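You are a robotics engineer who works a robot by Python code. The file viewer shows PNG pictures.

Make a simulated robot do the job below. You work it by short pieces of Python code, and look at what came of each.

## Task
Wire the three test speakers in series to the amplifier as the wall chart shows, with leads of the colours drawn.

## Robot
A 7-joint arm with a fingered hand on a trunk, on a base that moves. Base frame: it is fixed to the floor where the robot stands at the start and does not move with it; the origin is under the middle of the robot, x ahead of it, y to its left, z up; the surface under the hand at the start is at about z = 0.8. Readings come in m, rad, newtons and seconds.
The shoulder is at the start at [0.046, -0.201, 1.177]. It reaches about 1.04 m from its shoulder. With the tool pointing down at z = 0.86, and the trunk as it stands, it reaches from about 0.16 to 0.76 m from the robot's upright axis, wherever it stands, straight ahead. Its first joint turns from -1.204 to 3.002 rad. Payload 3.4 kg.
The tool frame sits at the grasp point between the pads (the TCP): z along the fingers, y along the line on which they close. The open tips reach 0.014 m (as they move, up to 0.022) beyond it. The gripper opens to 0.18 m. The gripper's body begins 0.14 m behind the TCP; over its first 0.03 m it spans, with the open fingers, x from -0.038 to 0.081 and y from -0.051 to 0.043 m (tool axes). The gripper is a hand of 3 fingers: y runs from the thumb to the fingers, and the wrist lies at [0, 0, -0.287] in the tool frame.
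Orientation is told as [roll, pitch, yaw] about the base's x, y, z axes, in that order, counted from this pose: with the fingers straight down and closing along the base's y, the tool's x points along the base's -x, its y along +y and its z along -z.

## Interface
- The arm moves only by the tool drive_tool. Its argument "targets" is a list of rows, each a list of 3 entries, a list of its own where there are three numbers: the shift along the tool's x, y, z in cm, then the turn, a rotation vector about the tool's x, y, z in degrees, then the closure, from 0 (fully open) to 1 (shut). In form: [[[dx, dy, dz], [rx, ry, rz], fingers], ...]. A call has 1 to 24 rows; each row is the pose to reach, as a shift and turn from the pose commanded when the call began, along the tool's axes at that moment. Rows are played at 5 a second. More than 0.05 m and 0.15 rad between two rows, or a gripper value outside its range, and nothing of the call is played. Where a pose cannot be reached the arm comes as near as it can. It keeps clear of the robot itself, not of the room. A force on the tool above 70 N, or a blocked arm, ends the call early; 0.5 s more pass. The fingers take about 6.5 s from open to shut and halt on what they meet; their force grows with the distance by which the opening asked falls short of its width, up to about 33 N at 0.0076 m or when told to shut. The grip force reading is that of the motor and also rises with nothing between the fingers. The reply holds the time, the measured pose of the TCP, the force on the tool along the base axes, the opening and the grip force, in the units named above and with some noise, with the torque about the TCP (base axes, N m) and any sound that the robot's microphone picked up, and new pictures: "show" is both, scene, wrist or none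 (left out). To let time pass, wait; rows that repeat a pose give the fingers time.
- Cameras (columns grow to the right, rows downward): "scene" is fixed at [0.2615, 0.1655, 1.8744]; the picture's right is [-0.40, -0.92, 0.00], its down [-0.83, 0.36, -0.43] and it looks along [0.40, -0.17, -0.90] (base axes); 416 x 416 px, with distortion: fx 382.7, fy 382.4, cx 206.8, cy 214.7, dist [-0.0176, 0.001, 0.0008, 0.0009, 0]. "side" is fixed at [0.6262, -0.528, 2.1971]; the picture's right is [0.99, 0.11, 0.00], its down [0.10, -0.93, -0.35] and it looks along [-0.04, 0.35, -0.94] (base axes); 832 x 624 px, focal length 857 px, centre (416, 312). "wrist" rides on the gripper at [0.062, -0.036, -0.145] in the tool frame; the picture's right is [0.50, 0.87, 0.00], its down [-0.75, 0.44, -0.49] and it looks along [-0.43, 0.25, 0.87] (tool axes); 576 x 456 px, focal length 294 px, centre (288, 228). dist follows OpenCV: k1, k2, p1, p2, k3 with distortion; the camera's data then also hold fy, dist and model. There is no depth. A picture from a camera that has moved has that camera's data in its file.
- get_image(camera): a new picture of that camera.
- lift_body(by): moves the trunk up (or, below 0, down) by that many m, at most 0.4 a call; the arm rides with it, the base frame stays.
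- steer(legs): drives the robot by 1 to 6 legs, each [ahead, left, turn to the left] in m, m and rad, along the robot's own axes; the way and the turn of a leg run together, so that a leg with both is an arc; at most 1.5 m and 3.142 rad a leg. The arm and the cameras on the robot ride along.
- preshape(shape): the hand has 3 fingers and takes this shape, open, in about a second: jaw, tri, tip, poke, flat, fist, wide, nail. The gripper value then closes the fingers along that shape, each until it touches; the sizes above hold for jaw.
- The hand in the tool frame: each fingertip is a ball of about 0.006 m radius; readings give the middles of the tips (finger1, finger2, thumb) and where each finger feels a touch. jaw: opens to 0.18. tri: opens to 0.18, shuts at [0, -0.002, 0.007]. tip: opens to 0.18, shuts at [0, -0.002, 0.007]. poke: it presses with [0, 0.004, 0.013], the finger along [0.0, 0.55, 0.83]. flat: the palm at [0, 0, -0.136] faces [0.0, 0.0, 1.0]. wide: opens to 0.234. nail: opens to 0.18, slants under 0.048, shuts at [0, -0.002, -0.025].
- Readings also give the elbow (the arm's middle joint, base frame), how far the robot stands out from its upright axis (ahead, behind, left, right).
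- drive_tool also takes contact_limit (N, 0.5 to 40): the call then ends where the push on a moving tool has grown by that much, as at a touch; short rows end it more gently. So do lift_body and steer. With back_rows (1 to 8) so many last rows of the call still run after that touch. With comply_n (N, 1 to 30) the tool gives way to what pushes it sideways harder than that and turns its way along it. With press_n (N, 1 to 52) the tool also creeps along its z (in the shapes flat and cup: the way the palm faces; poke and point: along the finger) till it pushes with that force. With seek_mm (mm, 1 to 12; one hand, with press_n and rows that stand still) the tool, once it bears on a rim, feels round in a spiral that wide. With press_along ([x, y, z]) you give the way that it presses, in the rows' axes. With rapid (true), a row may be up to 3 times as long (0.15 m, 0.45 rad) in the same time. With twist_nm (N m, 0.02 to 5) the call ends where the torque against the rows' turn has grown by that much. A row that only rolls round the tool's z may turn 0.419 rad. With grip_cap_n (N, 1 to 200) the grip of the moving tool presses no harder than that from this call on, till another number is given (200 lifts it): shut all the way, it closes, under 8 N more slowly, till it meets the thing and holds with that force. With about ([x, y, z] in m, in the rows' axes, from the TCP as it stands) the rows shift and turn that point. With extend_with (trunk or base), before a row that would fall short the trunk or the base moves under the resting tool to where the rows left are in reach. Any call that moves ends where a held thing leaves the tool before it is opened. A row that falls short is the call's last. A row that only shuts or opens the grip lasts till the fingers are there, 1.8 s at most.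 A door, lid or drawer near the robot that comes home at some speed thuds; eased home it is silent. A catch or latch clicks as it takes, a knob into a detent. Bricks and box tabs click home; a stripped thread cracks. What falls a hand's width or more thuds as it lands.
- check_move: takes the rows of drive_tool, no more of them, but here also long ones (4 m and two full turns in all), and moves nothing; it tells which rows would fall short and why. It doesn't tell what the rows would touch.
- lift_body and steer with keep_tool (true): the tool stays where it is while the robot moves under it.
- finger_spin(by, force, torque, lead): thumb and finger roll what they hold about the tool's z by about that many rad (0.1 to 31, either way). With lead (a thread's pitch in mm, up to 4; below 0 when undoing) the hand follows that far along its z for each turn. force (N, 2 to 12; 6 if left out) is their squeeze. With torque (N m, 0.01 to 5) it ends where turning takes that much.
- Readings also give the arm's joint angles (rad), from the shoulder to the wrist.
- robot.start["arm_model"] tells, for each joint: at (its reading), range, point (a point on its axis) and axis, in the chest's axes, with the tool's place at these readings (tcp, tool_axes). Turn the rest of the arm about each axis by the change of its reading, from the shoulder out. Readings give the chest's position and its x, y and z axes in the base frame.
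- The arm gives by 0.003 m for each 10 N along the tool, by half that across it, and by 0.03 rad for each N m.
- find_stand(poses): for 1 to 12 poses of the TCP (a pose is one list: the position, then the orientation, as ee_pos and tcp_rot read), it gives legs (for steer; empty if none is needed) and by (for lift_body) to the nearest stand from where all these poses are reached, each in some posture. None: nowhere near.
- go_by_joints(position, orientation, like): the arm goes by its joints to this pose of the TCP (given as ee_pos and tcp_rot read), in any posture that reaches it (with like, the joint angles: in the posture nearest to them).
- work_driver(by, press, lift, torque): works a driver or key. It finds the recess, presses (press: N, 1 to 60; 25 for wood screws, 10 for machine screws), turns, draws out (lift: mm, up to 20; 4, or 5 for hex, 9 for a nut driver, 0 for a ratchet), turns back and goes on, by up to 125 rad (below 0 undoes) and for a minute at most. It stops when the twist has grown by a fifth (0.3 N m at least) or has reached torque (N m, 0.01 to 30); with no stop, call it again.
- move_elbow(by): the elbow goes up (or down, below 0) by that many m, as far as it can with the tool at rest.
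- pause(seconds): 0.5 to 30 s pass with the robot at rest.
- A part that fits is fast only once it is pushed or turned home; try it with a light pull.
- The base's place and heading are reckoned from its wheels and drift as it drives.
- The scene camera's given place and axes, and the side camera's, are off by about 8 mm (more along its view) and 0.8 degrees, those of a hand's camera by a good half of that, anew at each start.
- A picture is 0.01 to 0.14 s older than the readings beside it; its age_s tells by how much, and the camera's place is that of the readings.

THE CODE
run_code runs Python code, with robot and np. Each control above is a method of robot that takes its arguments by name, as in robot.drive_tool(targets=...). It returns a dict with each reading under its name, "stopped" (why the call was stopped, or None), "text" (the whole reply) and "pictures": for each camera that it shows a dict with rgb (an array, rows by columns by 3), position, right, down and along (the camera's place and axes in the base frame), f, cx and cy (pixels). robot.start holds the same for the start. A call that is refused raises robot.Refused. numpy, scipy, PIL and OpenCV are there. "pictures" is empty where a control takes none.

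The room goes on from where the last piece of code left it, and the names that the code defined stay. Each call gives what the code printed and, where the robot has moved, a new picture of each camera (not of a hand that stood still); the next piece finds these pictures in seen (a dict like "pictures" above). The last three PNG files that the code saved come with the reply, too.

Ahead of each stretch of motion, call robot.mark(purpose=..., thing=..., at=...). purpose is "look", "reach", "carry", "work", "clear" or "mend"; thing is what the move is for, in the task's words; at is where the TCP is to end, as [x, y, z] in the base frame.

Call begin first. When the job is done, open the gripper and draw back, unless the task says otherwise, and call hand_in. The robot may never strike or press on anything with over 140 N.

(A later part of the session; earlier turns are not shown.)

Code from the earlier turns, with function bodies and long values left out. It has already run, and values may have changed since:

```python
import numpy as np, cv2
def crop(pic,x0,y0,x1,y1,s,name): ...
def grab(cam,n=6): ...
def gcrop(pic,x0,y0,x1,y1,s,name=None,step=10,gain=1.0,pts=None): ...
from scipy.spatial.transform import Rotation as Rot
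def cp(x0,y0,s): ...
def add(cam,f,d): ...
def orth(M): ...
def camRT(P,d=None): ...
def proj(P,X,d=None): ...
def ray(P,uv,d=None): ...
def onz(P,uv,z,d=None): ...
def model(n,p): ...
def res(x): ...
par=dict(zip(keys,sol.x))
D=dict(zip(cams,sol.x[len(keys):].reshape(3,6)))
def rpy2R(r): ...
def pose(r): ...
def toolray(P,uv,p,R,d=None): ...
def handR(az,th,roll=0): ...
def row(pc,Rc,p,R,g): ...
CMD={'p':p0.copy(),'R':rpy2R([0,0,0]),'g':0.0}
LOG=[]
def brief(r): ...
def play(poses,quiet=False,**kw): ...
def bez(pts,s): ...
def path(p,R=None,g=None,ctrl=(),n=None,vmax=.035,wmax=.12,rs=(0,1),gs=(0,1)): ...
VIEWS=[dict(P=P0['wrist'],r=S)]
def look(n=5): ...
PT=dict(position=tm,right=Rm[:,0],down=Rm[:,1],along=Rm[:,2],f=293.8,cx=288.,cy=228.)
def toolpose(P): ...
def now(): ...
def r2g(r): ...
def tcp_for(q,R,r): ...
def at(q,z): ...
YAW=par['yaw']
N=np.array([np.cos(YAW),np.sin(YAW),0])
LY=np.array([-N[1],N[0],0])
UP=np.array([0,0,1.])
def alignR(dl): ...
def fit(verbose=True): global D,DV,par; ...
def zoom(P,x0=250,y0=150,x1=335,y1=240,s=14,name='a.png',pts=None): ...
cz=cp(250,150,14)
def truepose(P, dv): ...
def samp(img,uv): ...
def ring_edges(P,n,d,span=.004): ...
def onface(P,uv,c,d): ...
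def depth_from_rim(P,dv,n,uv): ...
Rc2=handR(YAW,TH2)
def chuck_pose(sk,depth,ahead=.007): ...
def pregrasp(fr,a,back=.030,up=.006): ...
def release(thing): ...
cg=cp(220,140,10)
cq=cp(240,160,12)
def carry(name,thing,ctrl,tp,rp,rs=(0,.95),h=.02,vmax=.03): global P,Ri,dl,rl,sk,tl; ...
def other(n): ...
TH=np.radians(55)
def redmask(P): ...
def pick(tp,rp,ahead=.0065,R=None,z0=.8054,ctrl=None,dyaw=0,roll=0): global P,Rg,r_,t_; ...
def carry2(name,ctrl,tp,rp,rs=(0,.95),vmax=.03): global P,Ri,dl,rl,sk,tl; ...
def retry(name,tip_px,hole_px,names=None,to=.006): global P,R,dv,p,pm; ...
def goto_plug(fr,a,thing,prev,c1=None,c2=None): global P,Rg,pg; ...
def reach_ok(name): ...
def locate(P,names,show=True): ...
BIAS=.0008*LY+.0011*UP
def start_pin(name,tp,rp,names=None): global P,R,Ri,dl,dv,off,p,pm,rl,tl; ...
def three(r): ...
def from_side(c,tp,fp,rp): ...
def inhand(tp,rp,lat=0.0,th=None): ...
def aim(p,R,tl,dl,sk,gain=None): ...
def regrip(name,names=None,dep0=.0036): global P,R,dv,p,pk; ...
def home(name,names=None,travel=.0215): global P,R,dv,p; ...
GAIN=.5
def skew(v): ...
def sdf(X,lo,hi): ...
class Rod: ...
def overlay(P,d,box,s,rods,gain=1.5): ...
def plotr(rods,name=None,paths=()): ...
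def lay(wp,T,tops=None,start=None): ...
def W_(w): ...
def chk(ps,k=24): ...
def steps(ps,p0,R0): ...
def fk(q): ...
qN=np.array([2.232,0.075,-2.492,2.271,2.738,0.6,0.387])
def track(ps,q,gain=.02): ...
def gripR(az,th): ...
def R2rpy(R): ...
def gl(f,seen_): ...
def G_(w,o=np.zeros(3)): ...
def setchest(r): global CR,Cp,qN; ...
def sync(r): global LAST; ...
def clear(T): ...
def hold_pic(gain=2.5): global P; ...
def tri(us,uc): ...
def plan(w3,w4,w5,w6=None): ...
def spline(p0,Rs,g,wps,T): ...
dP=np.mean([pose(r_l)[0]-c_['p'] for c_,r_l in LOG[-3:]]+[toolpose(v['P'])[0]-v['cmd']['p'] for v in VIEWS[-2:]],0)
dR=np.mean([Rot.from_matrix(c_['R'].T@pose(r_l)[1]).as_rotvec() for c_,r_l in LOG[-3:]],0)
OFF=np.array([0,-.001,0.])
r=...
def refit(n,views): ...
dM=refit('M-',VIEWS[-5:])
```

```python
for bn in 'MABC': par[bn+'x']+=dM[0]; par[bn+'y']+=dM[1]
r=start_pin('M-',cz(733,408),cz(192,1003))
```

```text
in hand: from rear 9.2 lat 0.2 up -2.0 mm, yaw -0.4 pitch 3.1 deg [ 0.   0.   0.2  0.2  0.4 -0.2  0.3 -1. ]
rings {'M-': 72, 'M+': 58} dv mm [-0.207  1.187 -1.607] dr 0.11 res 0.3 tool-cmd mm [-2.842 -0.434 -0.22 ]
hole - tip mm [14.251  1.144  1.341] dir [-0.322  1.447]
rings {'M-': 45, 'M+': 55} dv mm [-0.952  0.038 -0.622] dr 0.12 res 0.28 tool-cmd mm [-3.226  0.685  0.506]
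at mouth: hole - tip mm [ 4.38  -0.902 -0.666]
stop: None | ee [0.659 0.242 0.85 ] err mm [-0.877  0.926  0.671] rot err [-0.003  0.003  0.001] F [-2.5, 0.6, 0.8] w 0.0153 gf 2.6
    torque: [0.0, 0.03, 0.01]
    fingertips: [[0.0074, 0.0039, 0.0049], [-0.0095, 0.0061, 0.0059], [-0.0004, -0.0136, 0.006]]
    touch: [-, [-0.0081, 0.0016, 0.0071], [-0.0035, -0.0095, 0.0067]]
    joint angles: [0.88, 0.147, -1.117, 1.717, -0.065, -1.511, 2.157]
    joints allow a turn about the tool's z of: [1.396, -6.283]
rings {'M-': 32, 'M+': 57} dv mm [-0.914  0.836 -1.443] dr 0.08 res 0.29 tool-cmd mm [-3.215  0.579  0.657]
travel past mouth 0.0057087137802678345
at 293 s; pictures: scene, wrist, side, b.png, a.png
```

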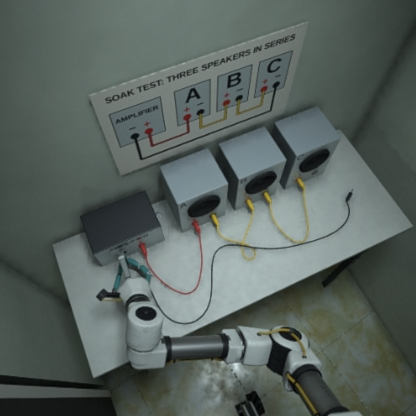

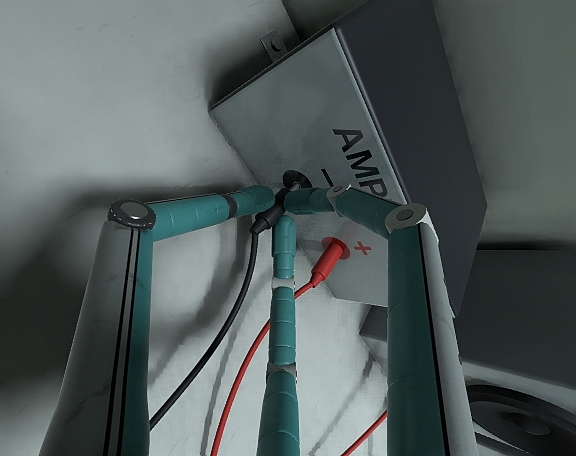

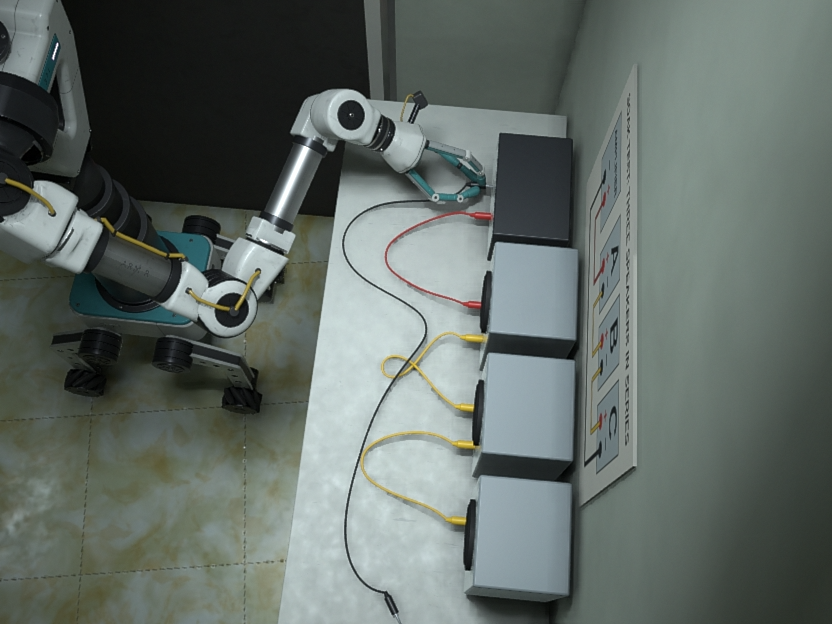

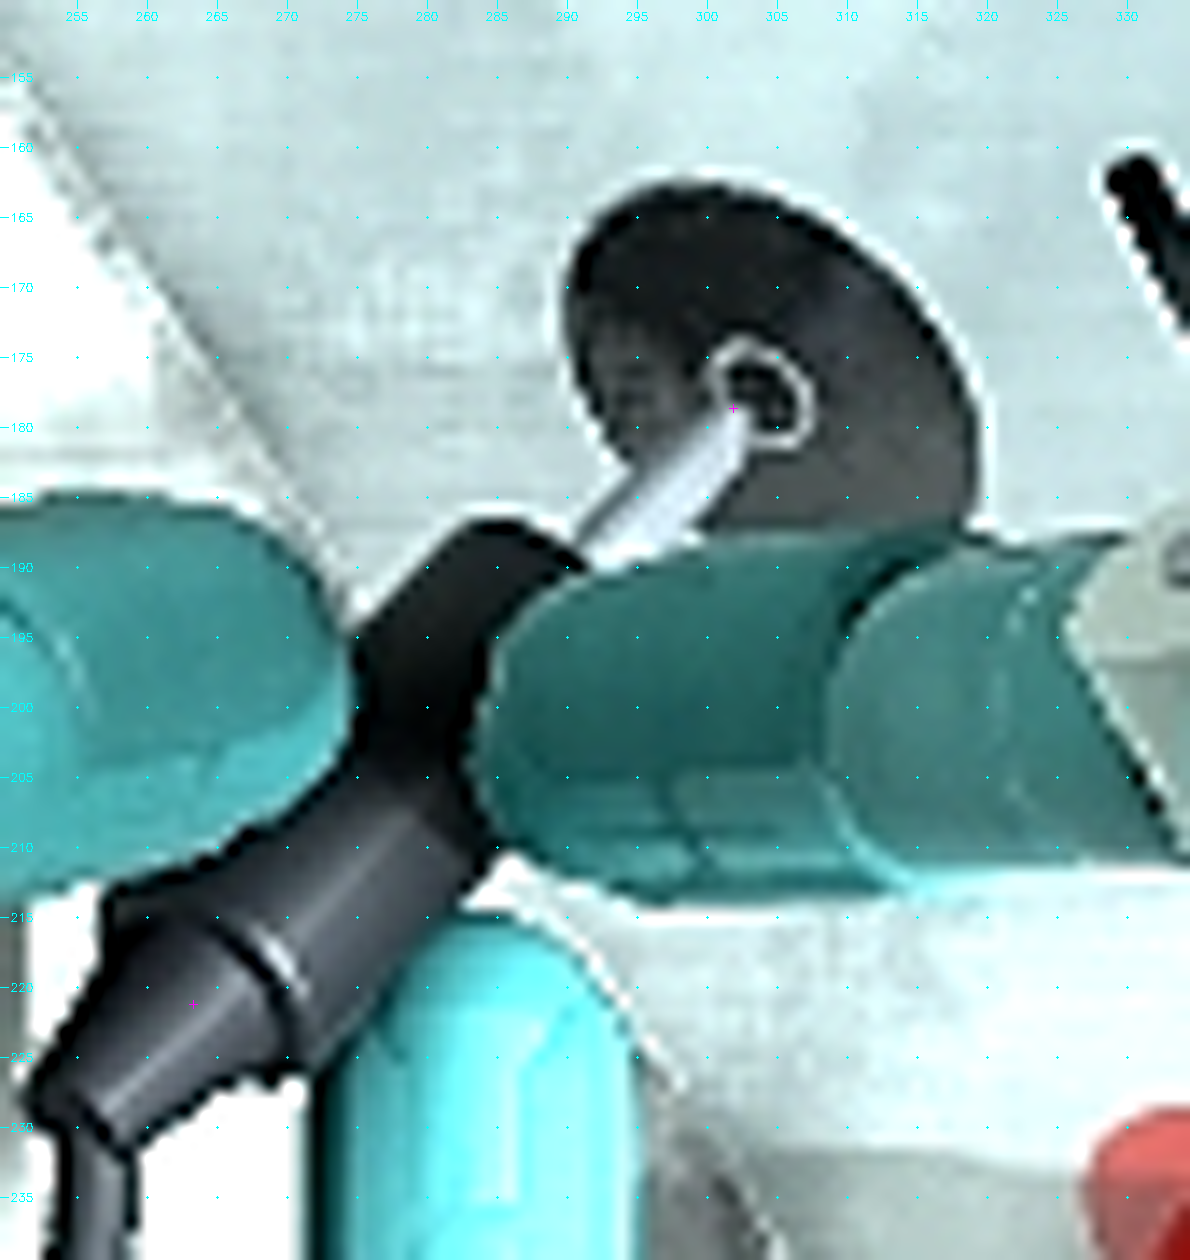

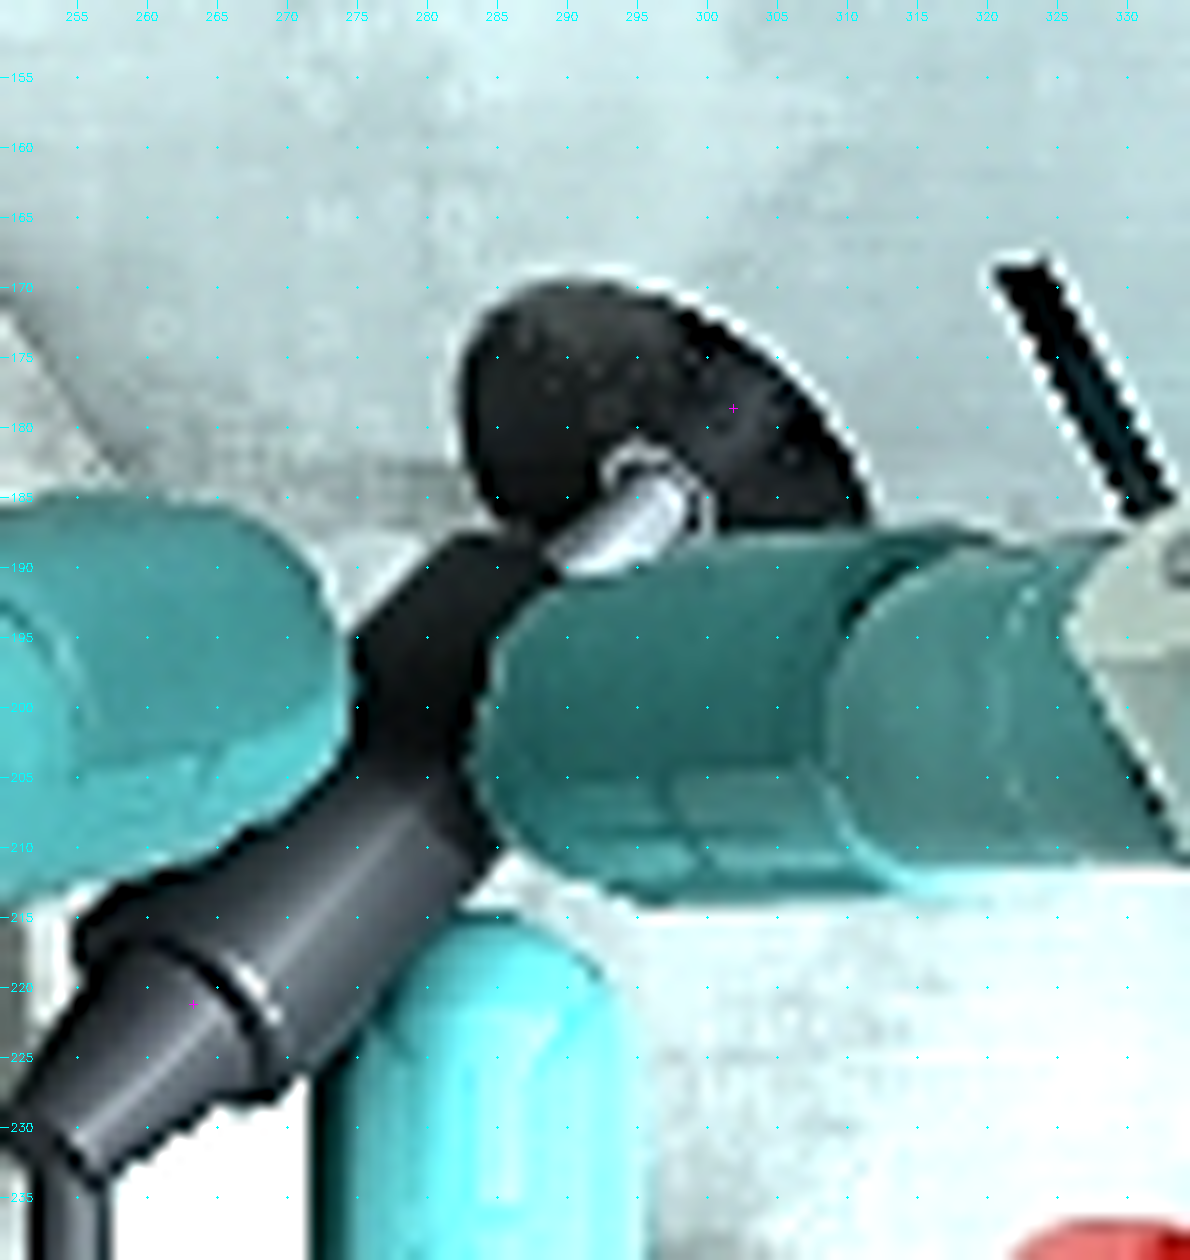

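```python
r=regrip('M-')
if three(r): r=home('M-')
setchest(r); print(r['elbow'],clear(qN[None]))
```

```text
stop: None | ee [0.651 0.24  0.842] err mm [-0.879 -0.167  1.097] rot err [ 0.004  0.001 -0.002] F [1.1, -1.2, 1.0] w 0.0116 gf 15.3
    mean force: [0.46, -0.05, 1.39]
    torque: [0.01, -0.1, -0.03]
    fingertips: [[0.0096, 0.006, 0.006], [-0.0084, 0.007, 0.0073], [-0.0002, -0.0098, 0.0059]]
    touch: [[0.0073, 0.0041, 0.0088], [-0.0049, 0.0042, 0.0058], [0.0, -0.0071, 0.0062]]
    joint angles: [0.791, 0.211, -1.22, 1.71, -0.375, -1.349, 2.327]
    joints allow a turn about the tool's z of: [1.396, -6.283]
rings {'M-': 33, 'M+': 59} dv mm [-1.261  1.054 -2.264] dr 0.12 res 0.24 tool-cmd mm [-3.156  0.07   0.916]
stop: None | ee [0.666 0.241 0.844] err mm [-7.376  0.843  2.597] rot err [ 0.003  0.002 -0.002] F [-15.9, -2.6, 4.5] w 0.0126 gf 14.9
    torque: [-0.02, -0.07, -0.04]
    fingertips: [[0.0078, 0.0052, 0.0059], [-0.0092, 0.0042, 0.0055], [0.0, -0.0113, 0.0062]]
    touch: [[0.0064, 0.0026, 0.0092], [-0.0055, 0.002, 0.0052], [0.0, -0.0067, 0.0058]]
    joint angles: [0.806, 0.195, -1.203, 1.66, -0.358, -1.316, 2.316]
    joints allow a turn about the tool's z of: [1.396, -6.283]
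    heard: snap
rings {'M-': 18, 'M+': 59} dv mm [-1.255  1.803 -2.328] dr 0.11 res 0.18 tool-cmd mm [-9.88   0.779  1.763]
travel 0.014789574973925445
stop: None | ee [0.664 0.24  0.843] err mm [1.323 0.137 1.797] rot err [ 0.003  0.    -0.005] F [4.0, 0.4, 2.1] w 0.0116 gf 15.0
    torque: [0.01, -0.08, -0.05]
    fingertips: [[0.0097, 0.0043, 0.0069], [-0.0074, 0.0048, 0.0052], [0.0, -0.0113, 0.0062]]
    touch: [[0.0069, 0.0033, 0.0083], [-0.0037, 0.0033, 0.0053], [-0.0005, -0.0066, 0.005]]
    joint angles: [0.805, 0.204, -1.211, 1.677, -0.363, -1.328, 2.325]
    joints allow a turn about the tool's z of: [1.396, -6.283]
rings {'M-': 23, 'M+': 59} dv mm [-0.63   1.385 -1.885] dr 0.1 res 0.18 tool-cmd mm [-1.806 -0.191  0.98 ]
moved in pull -0.0026445250438127212
[0.2375, -0.0723, 0.8681] [0.031]
at 300 s; pictures: scene, wrist, side, c.png, b.png
```

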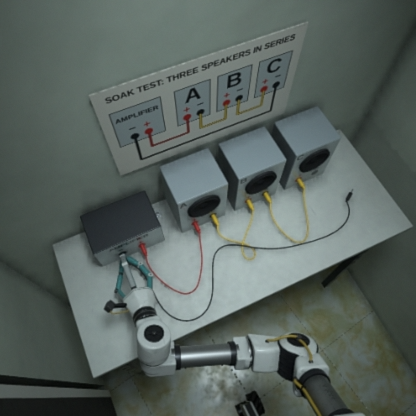

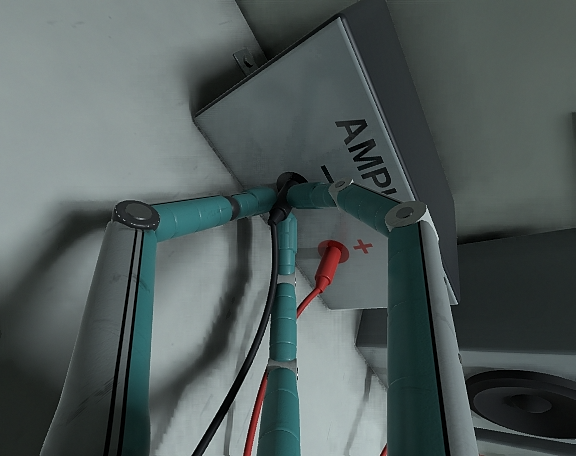

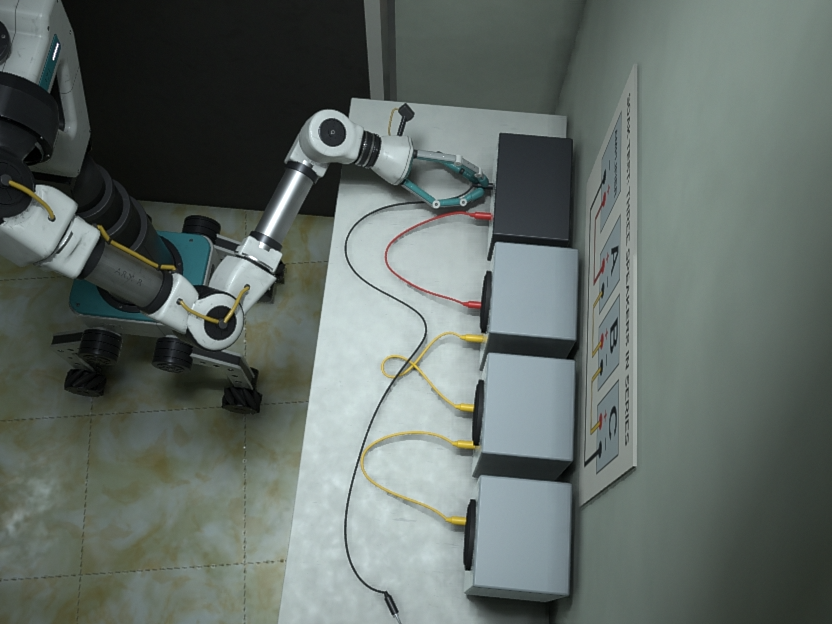

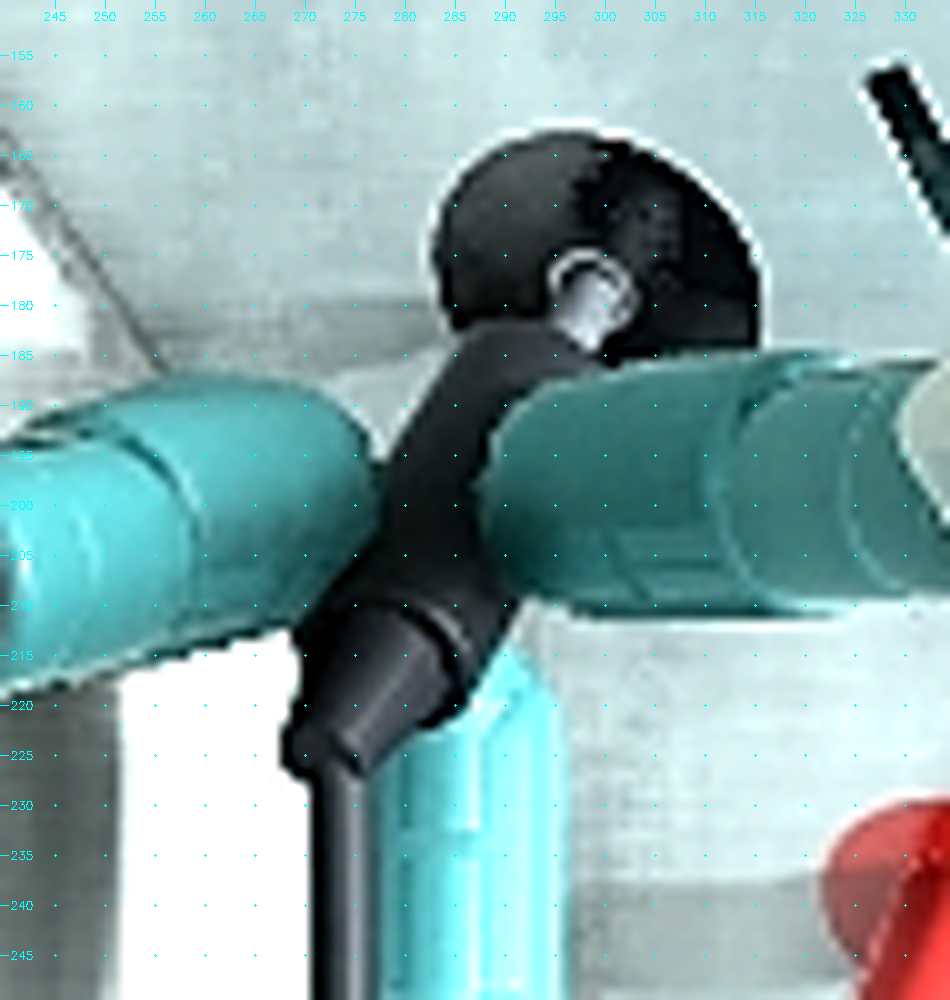

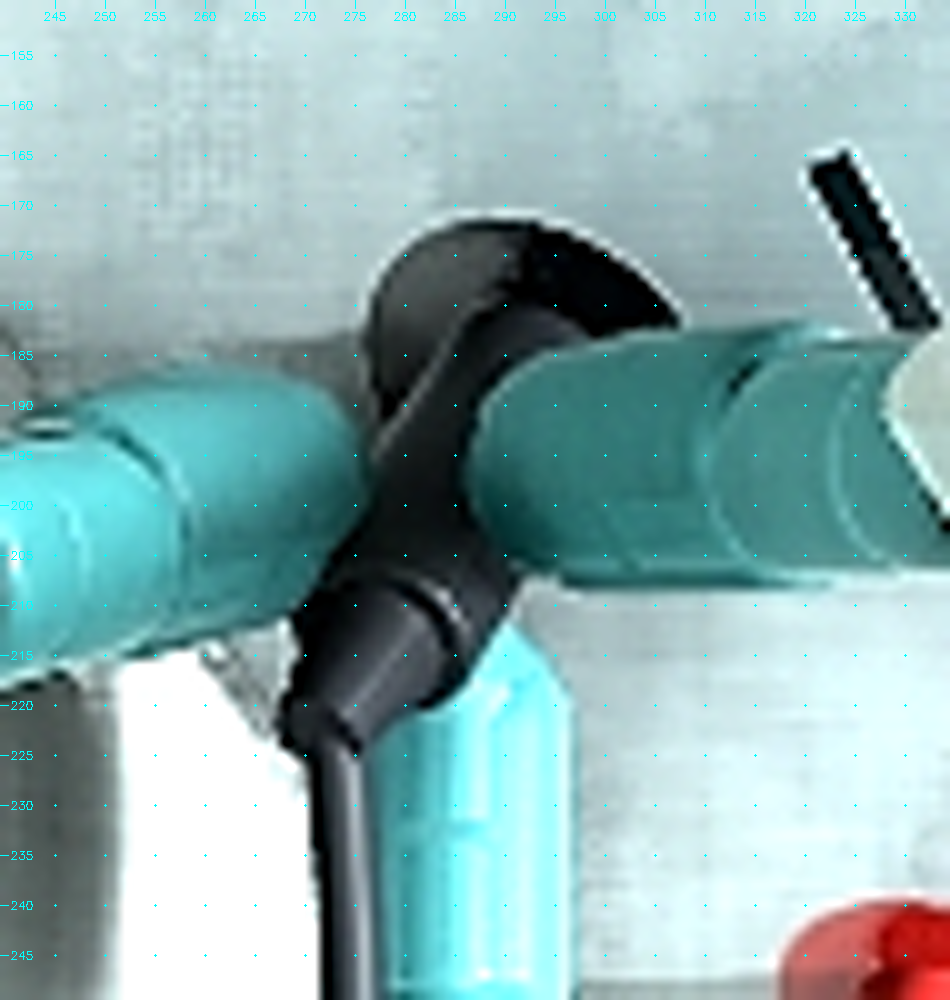

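```python
Ps=grab('side',8); gcrop(Ps,365,574,425,624,16,'a.png',step=5);
```

```text
at 300 s; pictures: a.png
```

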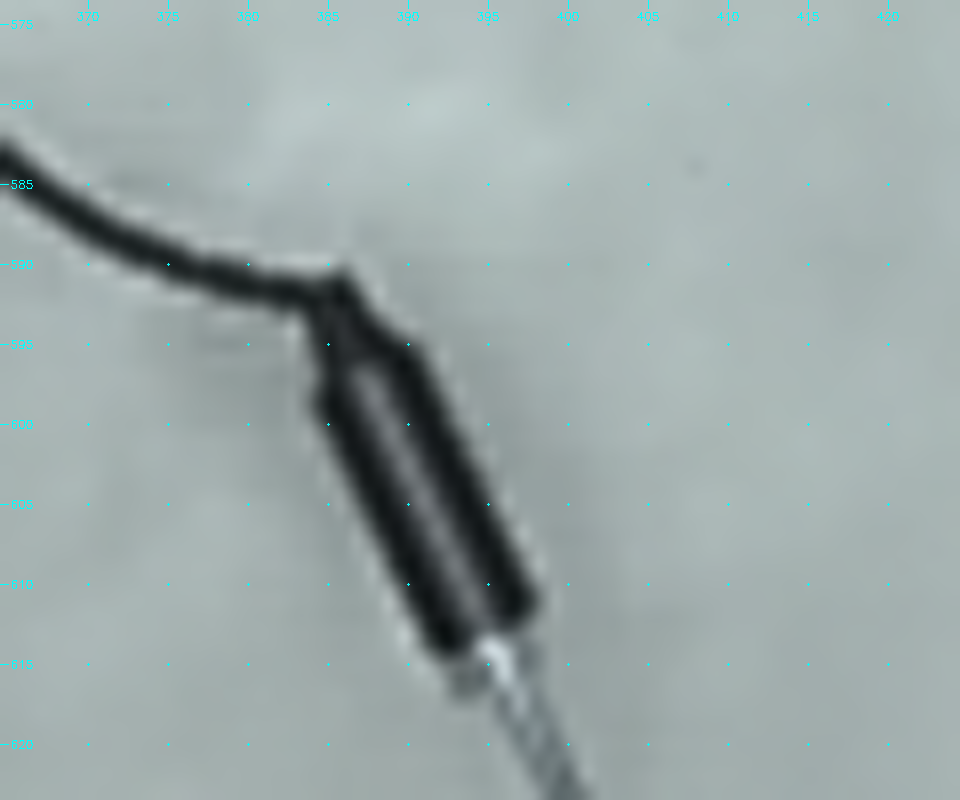

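```python
fr,a_=from_side(cp(365,574,16),(570,800),(490,637),(366,372)); fr=fr+[dM[0],dM[1],0]; f_=np.array([np.cos(a_),np.sin(a_),0])
pg,pre,Rg=pregrasp(fr,a_,.032,.004); gO=r2g(.0195)
sv=dict(CMD); CMD['p']=CMD['p']-.014*N+.014*UP; CMD['g']=gO
ps=path(pre,Rg,ctrl=[CMD['p']-.06*N+.075*UP,np.array([.57,.1,.92]),pre-.05*Rg[:,2]+.06*UP],vmax=.046,wmax=.12,rs=(.25,.97)); CMD.update(sv)
skc=model('C-',par)
t1=chk(ps+[(pg,Rg,gO)]); t2=chk(ps[3::4]+[(pg,Rg,gO),(skc-.055*N+.01*UP,handR(YAW,TH),gO),(chuck_pose(skc,.025),Rc2,gO)]); T_=track(ps,qN,.005)
print(len(ps),t1.split('\n')[0],t2.split('\n')[0],clear(T_).min(),T_[-1]); print(np.array([x[0] for x in ps])[::3])
if t1.startswith('every') and t2.startswith('every') and len(ps)<=24:
    r=release('black lead, plug in amplifier -')
    if not r['stopped'] and r['gripper_width']>.02:
        robot.mark(purpose='reach',thing='black lead, plug for C -',at=pg.tolist())
        r=play(ps); setchest(r); print(r['elbow'],clear(qN[None]))
        P=look(); gcrop(P,220,140,340,260,10,'a.png',pts=proj(P,np.array([fr+.0173*f_,fr-.0286*f_]),D['wrist']),gain=1.3)
```

```text
[ 0.601 -0.494  0.806] 0.04327284786522651 -0.987855484843727
22 every row is in reach every row is in reach 0.038837009991026836 [ 0.419  0.779 -0.263  1.691 -0.071 -1.445  2.274  0.     0.097 -0.286  0.9  ]
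[[ 0.64   0.238  0.866]
 [ 0.605  0.186  0.901]
 [ 0.585  0.079  0.913]
 [ 0.573 -0.049  0.914]
 [ 0.566 -0.183  0.907]
 [ 0.563 -0.307  0.893]
 [ 0.565 -0.404  0.871]
 [ 0.572 -0.452  0.837]]
stop: None | ee [0.649 0.24  0.856] err mm [-0.28  -0.009  1.397] rot err [ 0.001  0.005 -0.006] F [0.0, -0.4, 0.0] w 0.0267 gf 0.1
    torque: [0.0, 0.0, 0.0]
    fingertips: [[0.0176, 0.0085, 0.0074], [-0.016, 0.0105, 0.0068], [-0.0001, -0.0191, 0.0068]]
    joint angles: [0.796, 0.206, -1.203, 1.74, -0.361, -1.377, 2.293]
    joints allow a turn about the tool's z of: [1.396, -6.283]
stop: None | ee [ 0.575 -0.452  0.841] err mm [ 2.049 -0.689  3.786] rot err [-0.001  0.003  0.001] F [0.5, -0.9, 0.6] w 0.0267 gf 0.0
    torque: [0.0, -0.02, 0.01]
    fingertips: [[0.0176, 0.0085, 0.0074], [-0.016, 0.0105, 0.0068], [-0.0001, -0.0191, 0.0068]]
    joint angles: [0.501, 0.998, -0.525, 1.749, 0.086, -1.464, 2.503]
    joints allow a turn about the tool's z of: [4.712, -5.934]
[0.092, -0.3382, 0.9628] [0.049]
at 308 s; pictures: scene, wrist, side, a.png
```

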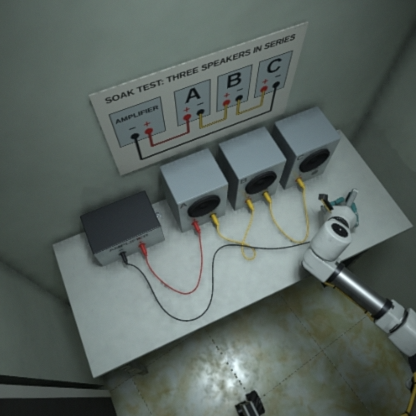

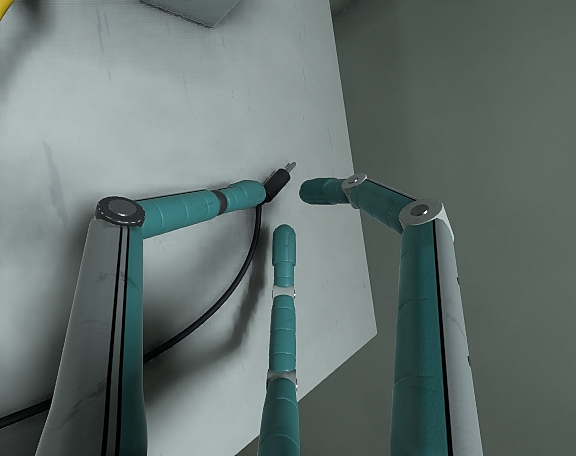

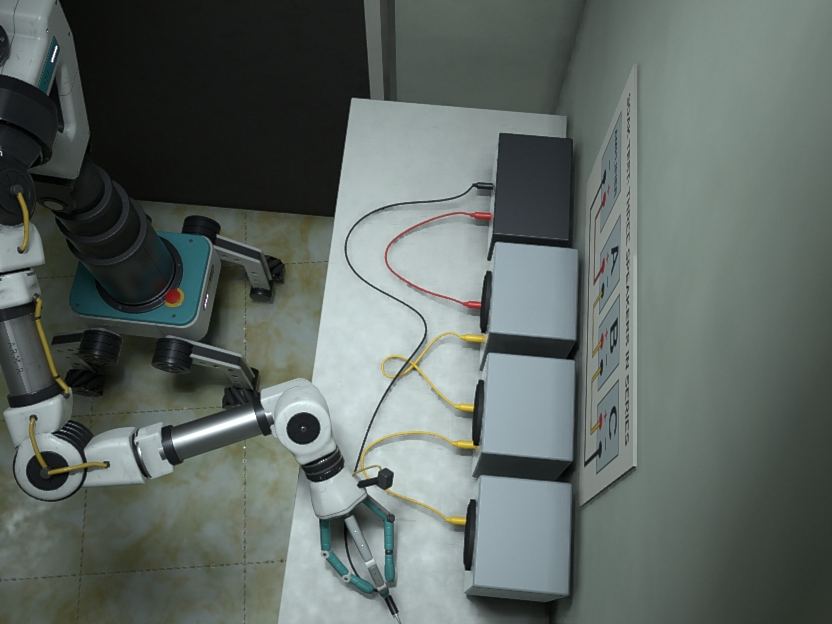

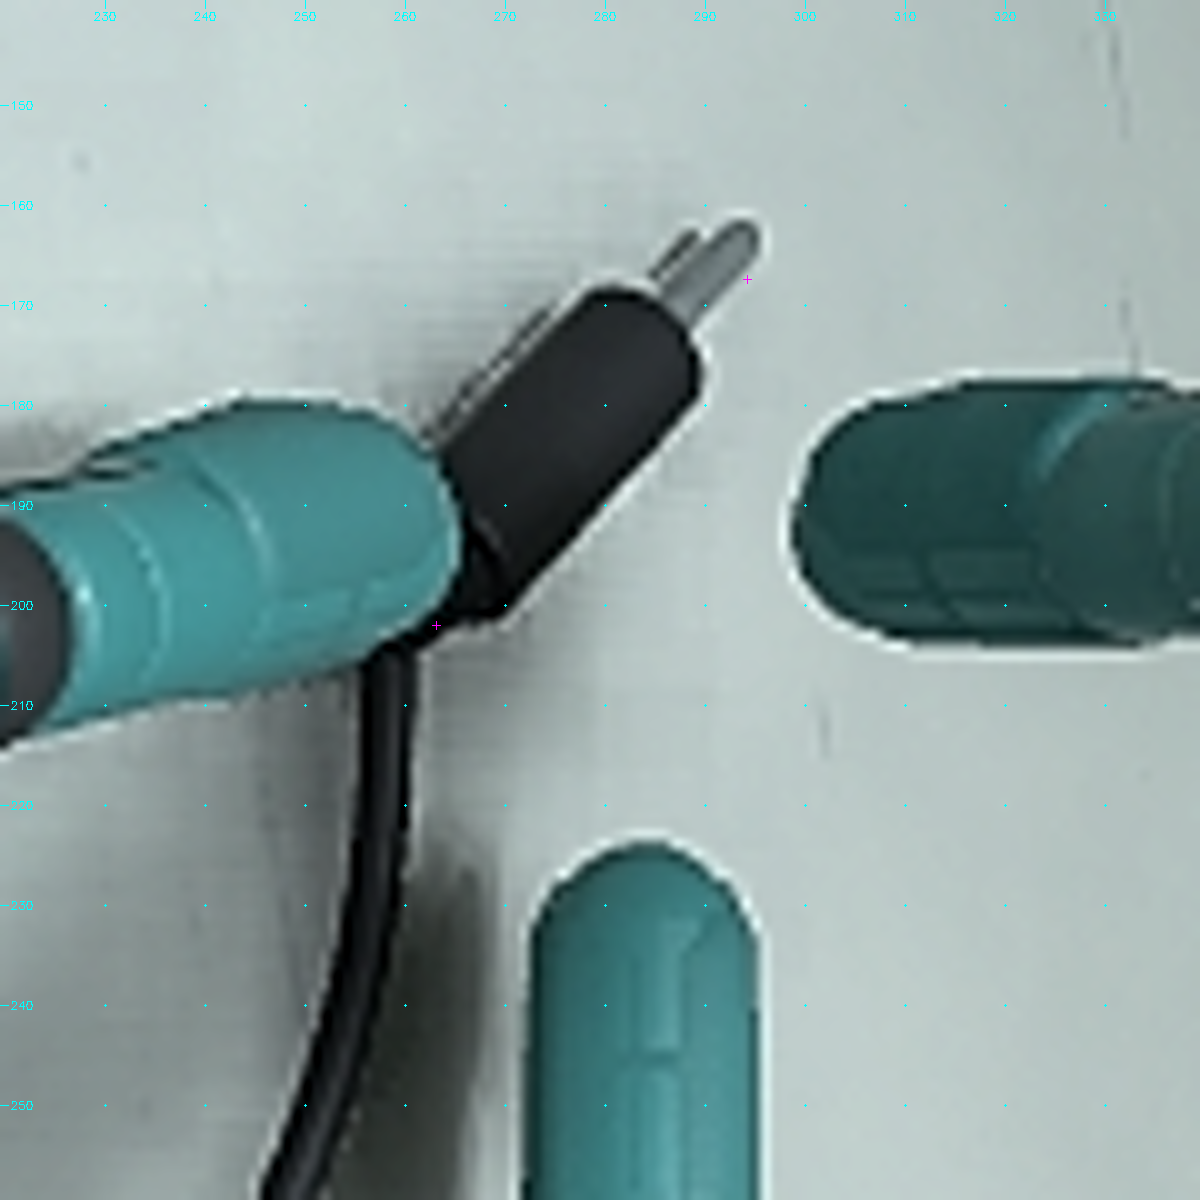

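```python
dP=.5*(toolpose(P)[0]+pose(LAST)[0])-CMD['p']; print(dP*1e3,(toolpose(P)[0]-CMD['p'])*1e3)
CMD['p']=CMD['p']+[0,0,.6*dP[2]]
r=pick(cg(754,222),cg(457,565),ahead=.008); setchest(r); print(r['elbow'])
```

```text
[ 1.893 -0.944  3.224] [ 1.737 -1.199  2.662]
plug [ 0.612 -0.508  0.806] [ 0.586 -0.47   0.806] 0.04529993302618627 -0.9664070610183121 dz 0.0006447914237407426
stop: None | ee [ 0.59  -0.476  0.816] err mm [ 0.51  -0.592  1.506] rot err [-0.002 -0.004 -0.004] F [0.5, -0.6, 2.6] w 0.0159 gf 3.1
    mean force: [0.83, -0.13, 1.26]
    torque: [-0.01, -0.05, -0.04]
    fingertips: [[0.0071, 0.0041, 0.0049], [-0.01, 0.007, 0.0059], [-0.0003, -0.0119, 0.0057]]
    touch: [-, [-0.0076, 0.0025, 0.0073], [-0.0028, -0.0114, 0.0091]]
    joint angles: [0.51, 0.988, -0.552, 1.634, 0.073, -1.342, 2.505]
    joints allow a turn about the tool's z of: [4.712, -5.934]
[0.0958, -0.3338, 0.96]
at 310 s; pictures: scene, wrist, side, a.png
```

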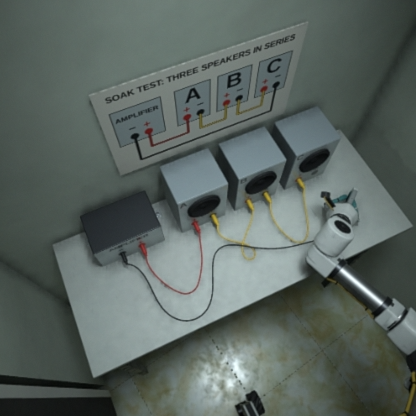

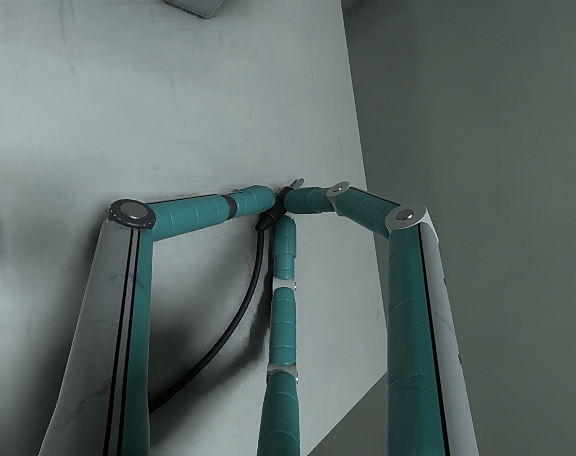

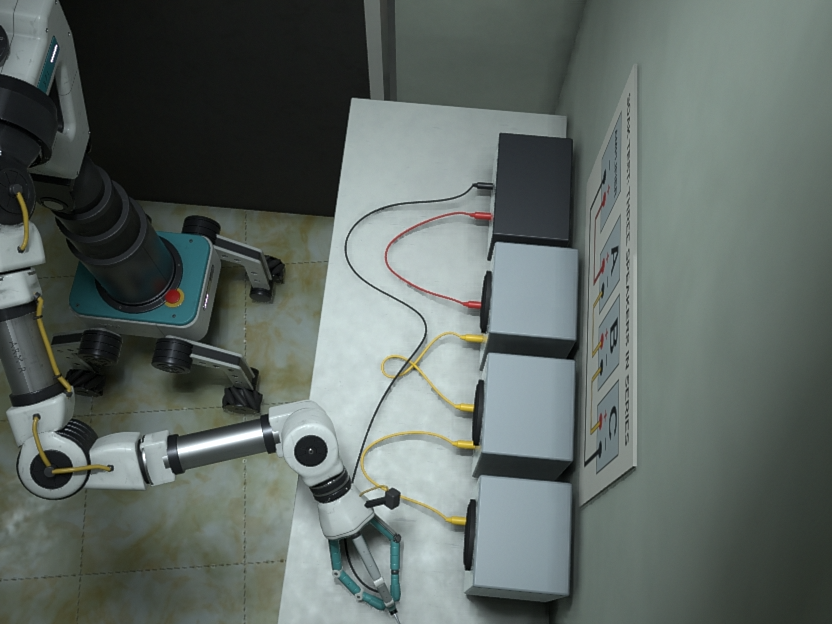

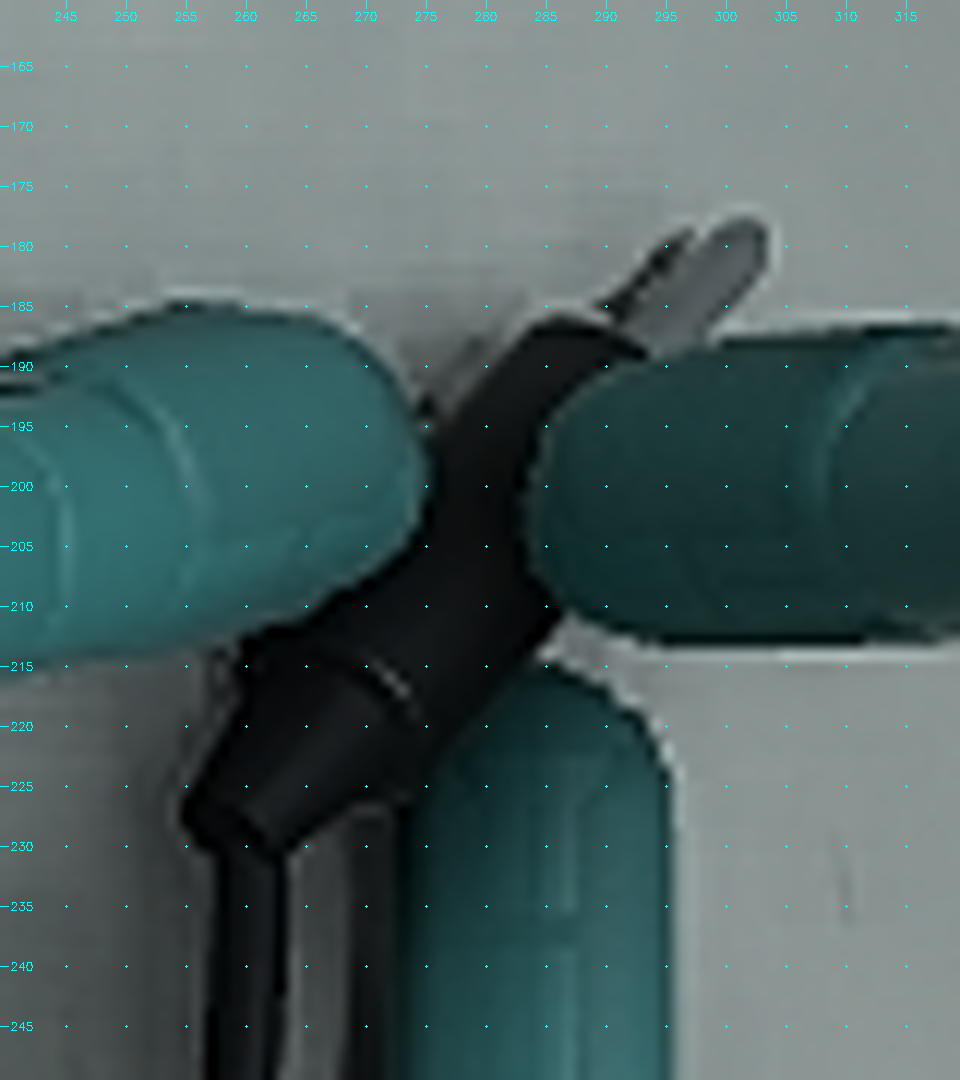

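```python
OFF=np.array([0,-.001,.001])
if reach_ok('C-'):
    tl,rl,dl=inhand(cq(760,222),cq(325,726)); sk=model('C-',par); Ri=alignR(dl); pre=sk-.014*N-Ri@tl-OFF
    robot.mark(purpose='carry',thing='black lead, plug for C -',at=(pre+.014*N).tolist())
    pc=CMD['p'].copy(); ps=[(pc+[0,0,z*.02],CMD['R'],CMD['g']) for z in (.06,.18,.4,.7,1)]
    CMD['p']=ps[-1][0]; ps+=path(pre,Ri,ctrl=[pc+[.008,.004,.037],pre-.025*N+.003*UP],vmax=.016,wmax=.105,rs=(0,.95)); CMD['p']=pc; print(len(ps))
    r=play(ps); setchest(r); print(r['elbow'],clear(qN[None]))
    P=look(); zoom(P,pts=np.r_[proj(PT,np.array([tl,rl]),D['wrist']),[proj(P,sk,D['wrist'])]])
    p_,R_,dv_,E_=locate(P,['C-','C+'])
```

```text
every row is in reach
in hand: from rear 8.1 lat 0.0 up -0.4 mm, yaw -0.4 pitch 0.6 deg [-0.  -0.   0.   0.1  0.1 -0.2  0.  -0.2]
19
stop: None | ee [ 0.647 -0.407  0.847] err mm [1.058 0.373 1.069] rot err [-0.002  0.004 -0.   ] F [0.5, 0.1, 0.2] w 0.0143 gf 2.9
    torque: [0.02, 0.0, -0.05]
    fingertips: [[0.0066, 0.0037, 0.0049], [-0.0103, 0.0048, 0.0073], [0.0002, -0.0138, 0.0077]]
    touch: [-, [-0.009, 0.0008, 0.008], [-0.0028, -0.0103, 0.0067]]
    joint angles: [0.536, 1.356, -0.661, 1.662, 0.969, -0.459, 1.504]
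    joints allow a turn about the tool's z of: [4.014, -4.712]
[0.0469, -0.3955, 1.0751] [0.056]
rings {'C-': 65, 'C+': 56} dv mm [-3.781  1.438 -3.211] dr 0.08 res 0.2 tool-cmd mm [-3.903  1.185 -0.089]
at 315 s; pictures: scene, wrist, side, a.png
```

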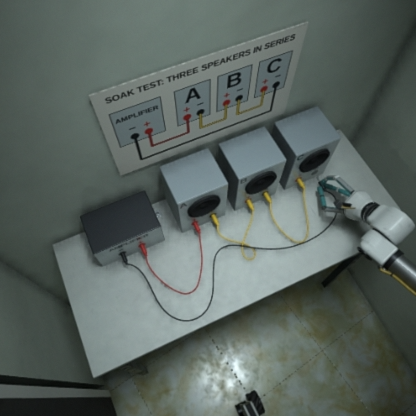

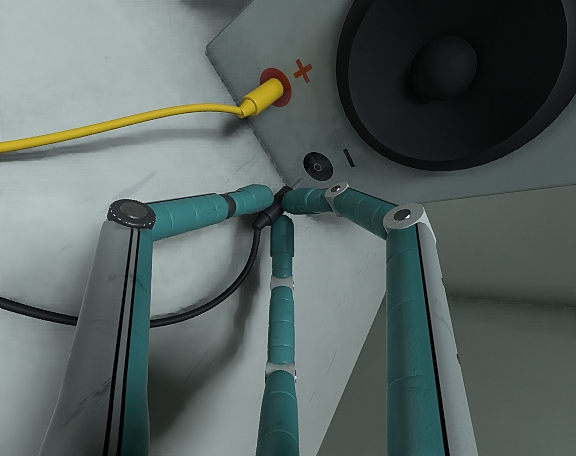

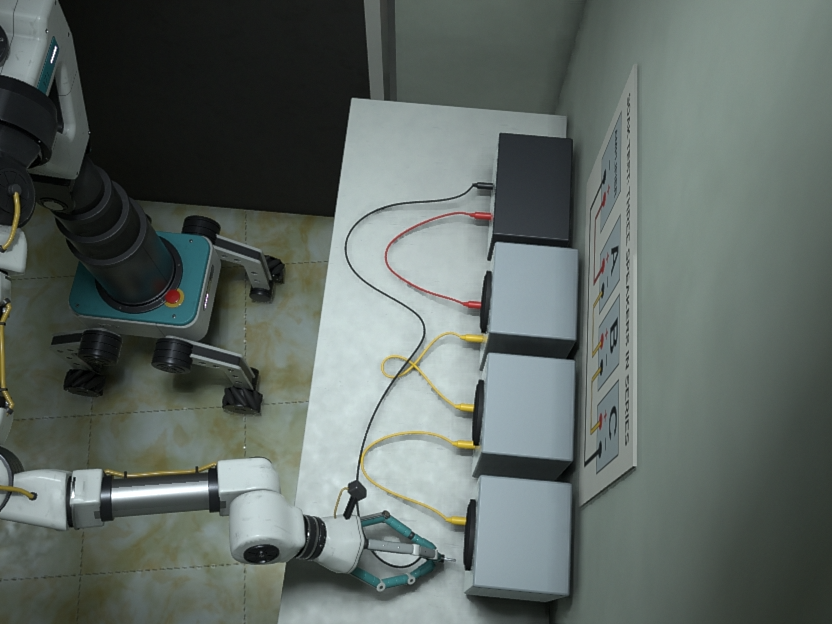

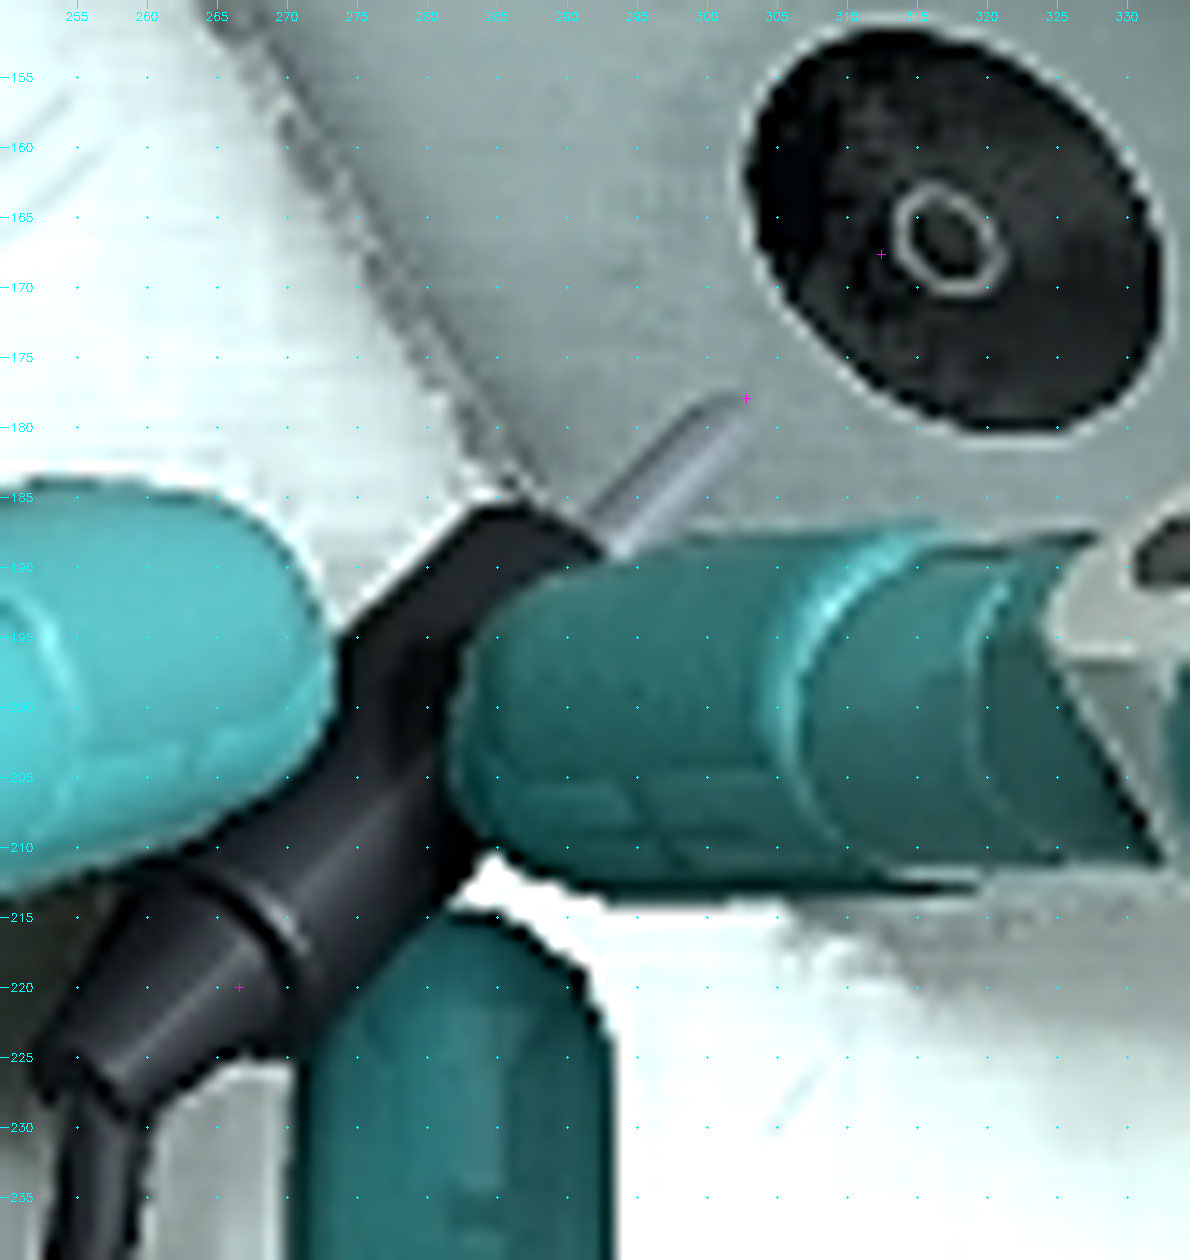

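```python
for k in range(3):
    p_,R_,dv_,E_=locate(P,['C-','C+']); d_=toolpose(P)[0]-p_; par['Cx']+=d_[0]*(1 if k==0 else .5); par['Cy']+=d_[1]*(1 if k==0 else .5); print(d_*1e3)
for lat in (0,.0005,.001):
    t_l,r_l,d_l=inhand(cz(746,397),cz(207,955),lat=lat); p_,R_,dv_,E_=locate(P,['C-','C+'],show=False)
    print(np.array([N,LY,UP])@(model('C-',par)+BIAS-p_-R_@t_l)*1e3,np.degrees(np.array([LY,UP])@(R_@d_l)))
print(BIAS*1e3)
```

```text
rings {'C-': 65, 'C+': 56} dv mm [-3.781  1.438 -3.211] dr 0.08 res 0.2 tool-cmd mm [-3.903  1.185 -0.089]
[ 4.78  -2.097  0.551]
rings {'C-': 66, 'C+': 56} dv mm [-0.347  0.082  0.345] dr 0.08 res 0.19 tool-cmd mm [ 0.826 -0.898 -0.071]
[ 0.051 -0.014  0.533]
rings {'C-': 66, 'C+': 56} dv mm [-0.331  0.072  0.362] dr 0.08 res 0.2 tool-cmd mm [ 0.851 -0.905 -0.071]
[ 0.026 -0.007  0.533]
in hand: from rear 6.2 lat 0.3 up -3.4 mm, yaw -1.8 pitch 2.5 deg [-0.  -0.2  0.4  0.6  0.7 -1.1  0.2 -1.7]
[16.073 -0.767  4.108] [-1.334  1.679]
in hand: from rear 6.8 lat 0.7 up -2.6 mm, yaw -2.0 pitch 2.2 deg [-0.  -0.2  0.3  0.5  0.5 -1.2  0.2 -1.3]
[16.707 -1.069  3.501] [-1.529  1.339]
in hand: from rear 7.5 lat 1.1 up -1.7 mm, yaw -2.2 pitch 1.8 deg [-0.  -0.2  0.2  0.4  0.3 -1.3  0.2 -0.9]
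[17.351 -1.377  2.885] [-1.72   0.995]
[-0.015  0.8    1.1  ]
at 315 s; pictures: none, as the robot has not moved
```

```python
inhand.__defaults__=(.0009,None); GAIN=1.0
r=start_pin('C-',cz(746,397),cz(207,955))
```

```text
in hand: from rear 7.3 lat 1.0 up -1.9 mm, yaw -2.2 pitch 1.9 deg [-0.  -0.2  0.3  0.4  0.3 -1.3  0.2 -0.9]
rings {'C-': 66, 'C+': 56} dv mm [-0.323  0.066  0.371] dr 0.08 res 0.19 tool-cmd mm [ 0.864 -0.908 -0.071]
hole - tip mm [17.222 -1.315  3.009] dir [-1.682  1.064]
rings {'C-': 42, 'C+': 56} dv mm [0.755 0.995 1.307] dr 0.1 res 0.19 tool-cmd mm [-0.164 -1.092 -0.534]
at mouth: hole - tip mm [4.985 0.135 0.295]
stop: None | ee [ 0.669 -0.41   0.85 ] err mm [-0.901 -0.197 -0.385] rot err [-0.004  0.004  0.   ] F [-1.9, -0.2, -0.1] w 0.0149 gf 2.8
    torque: [0.0, 0.01, 0.01]
    fingertips: [[0.0066, 0.0037, 0.0049], [-0.0098, 0.0049, 0.0059], [0.0001, -0.0146, 0.0063]]
    touch: [-, [-0.0091, 0.0013, 0.0071], [-0.0036, -0.0096, 0.0072]]
    joint angles: [0.667, 1.285, -0.688, 1.573, 1.117, -0.546, 1.297]
    joints allow a turn about the tool's z of: [3.84, -4.363]
rings {'C-': 33, 'C+': 56} dv mm [0.133 0.097 0.963] dr 0.07 res 0.16 tool-cmd mm [-0.476 -1.424 -0.248]
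travel past mouth 0.00538141795410643
at 319 s; pictures: scene, wrist, side, b.png, a.png
```

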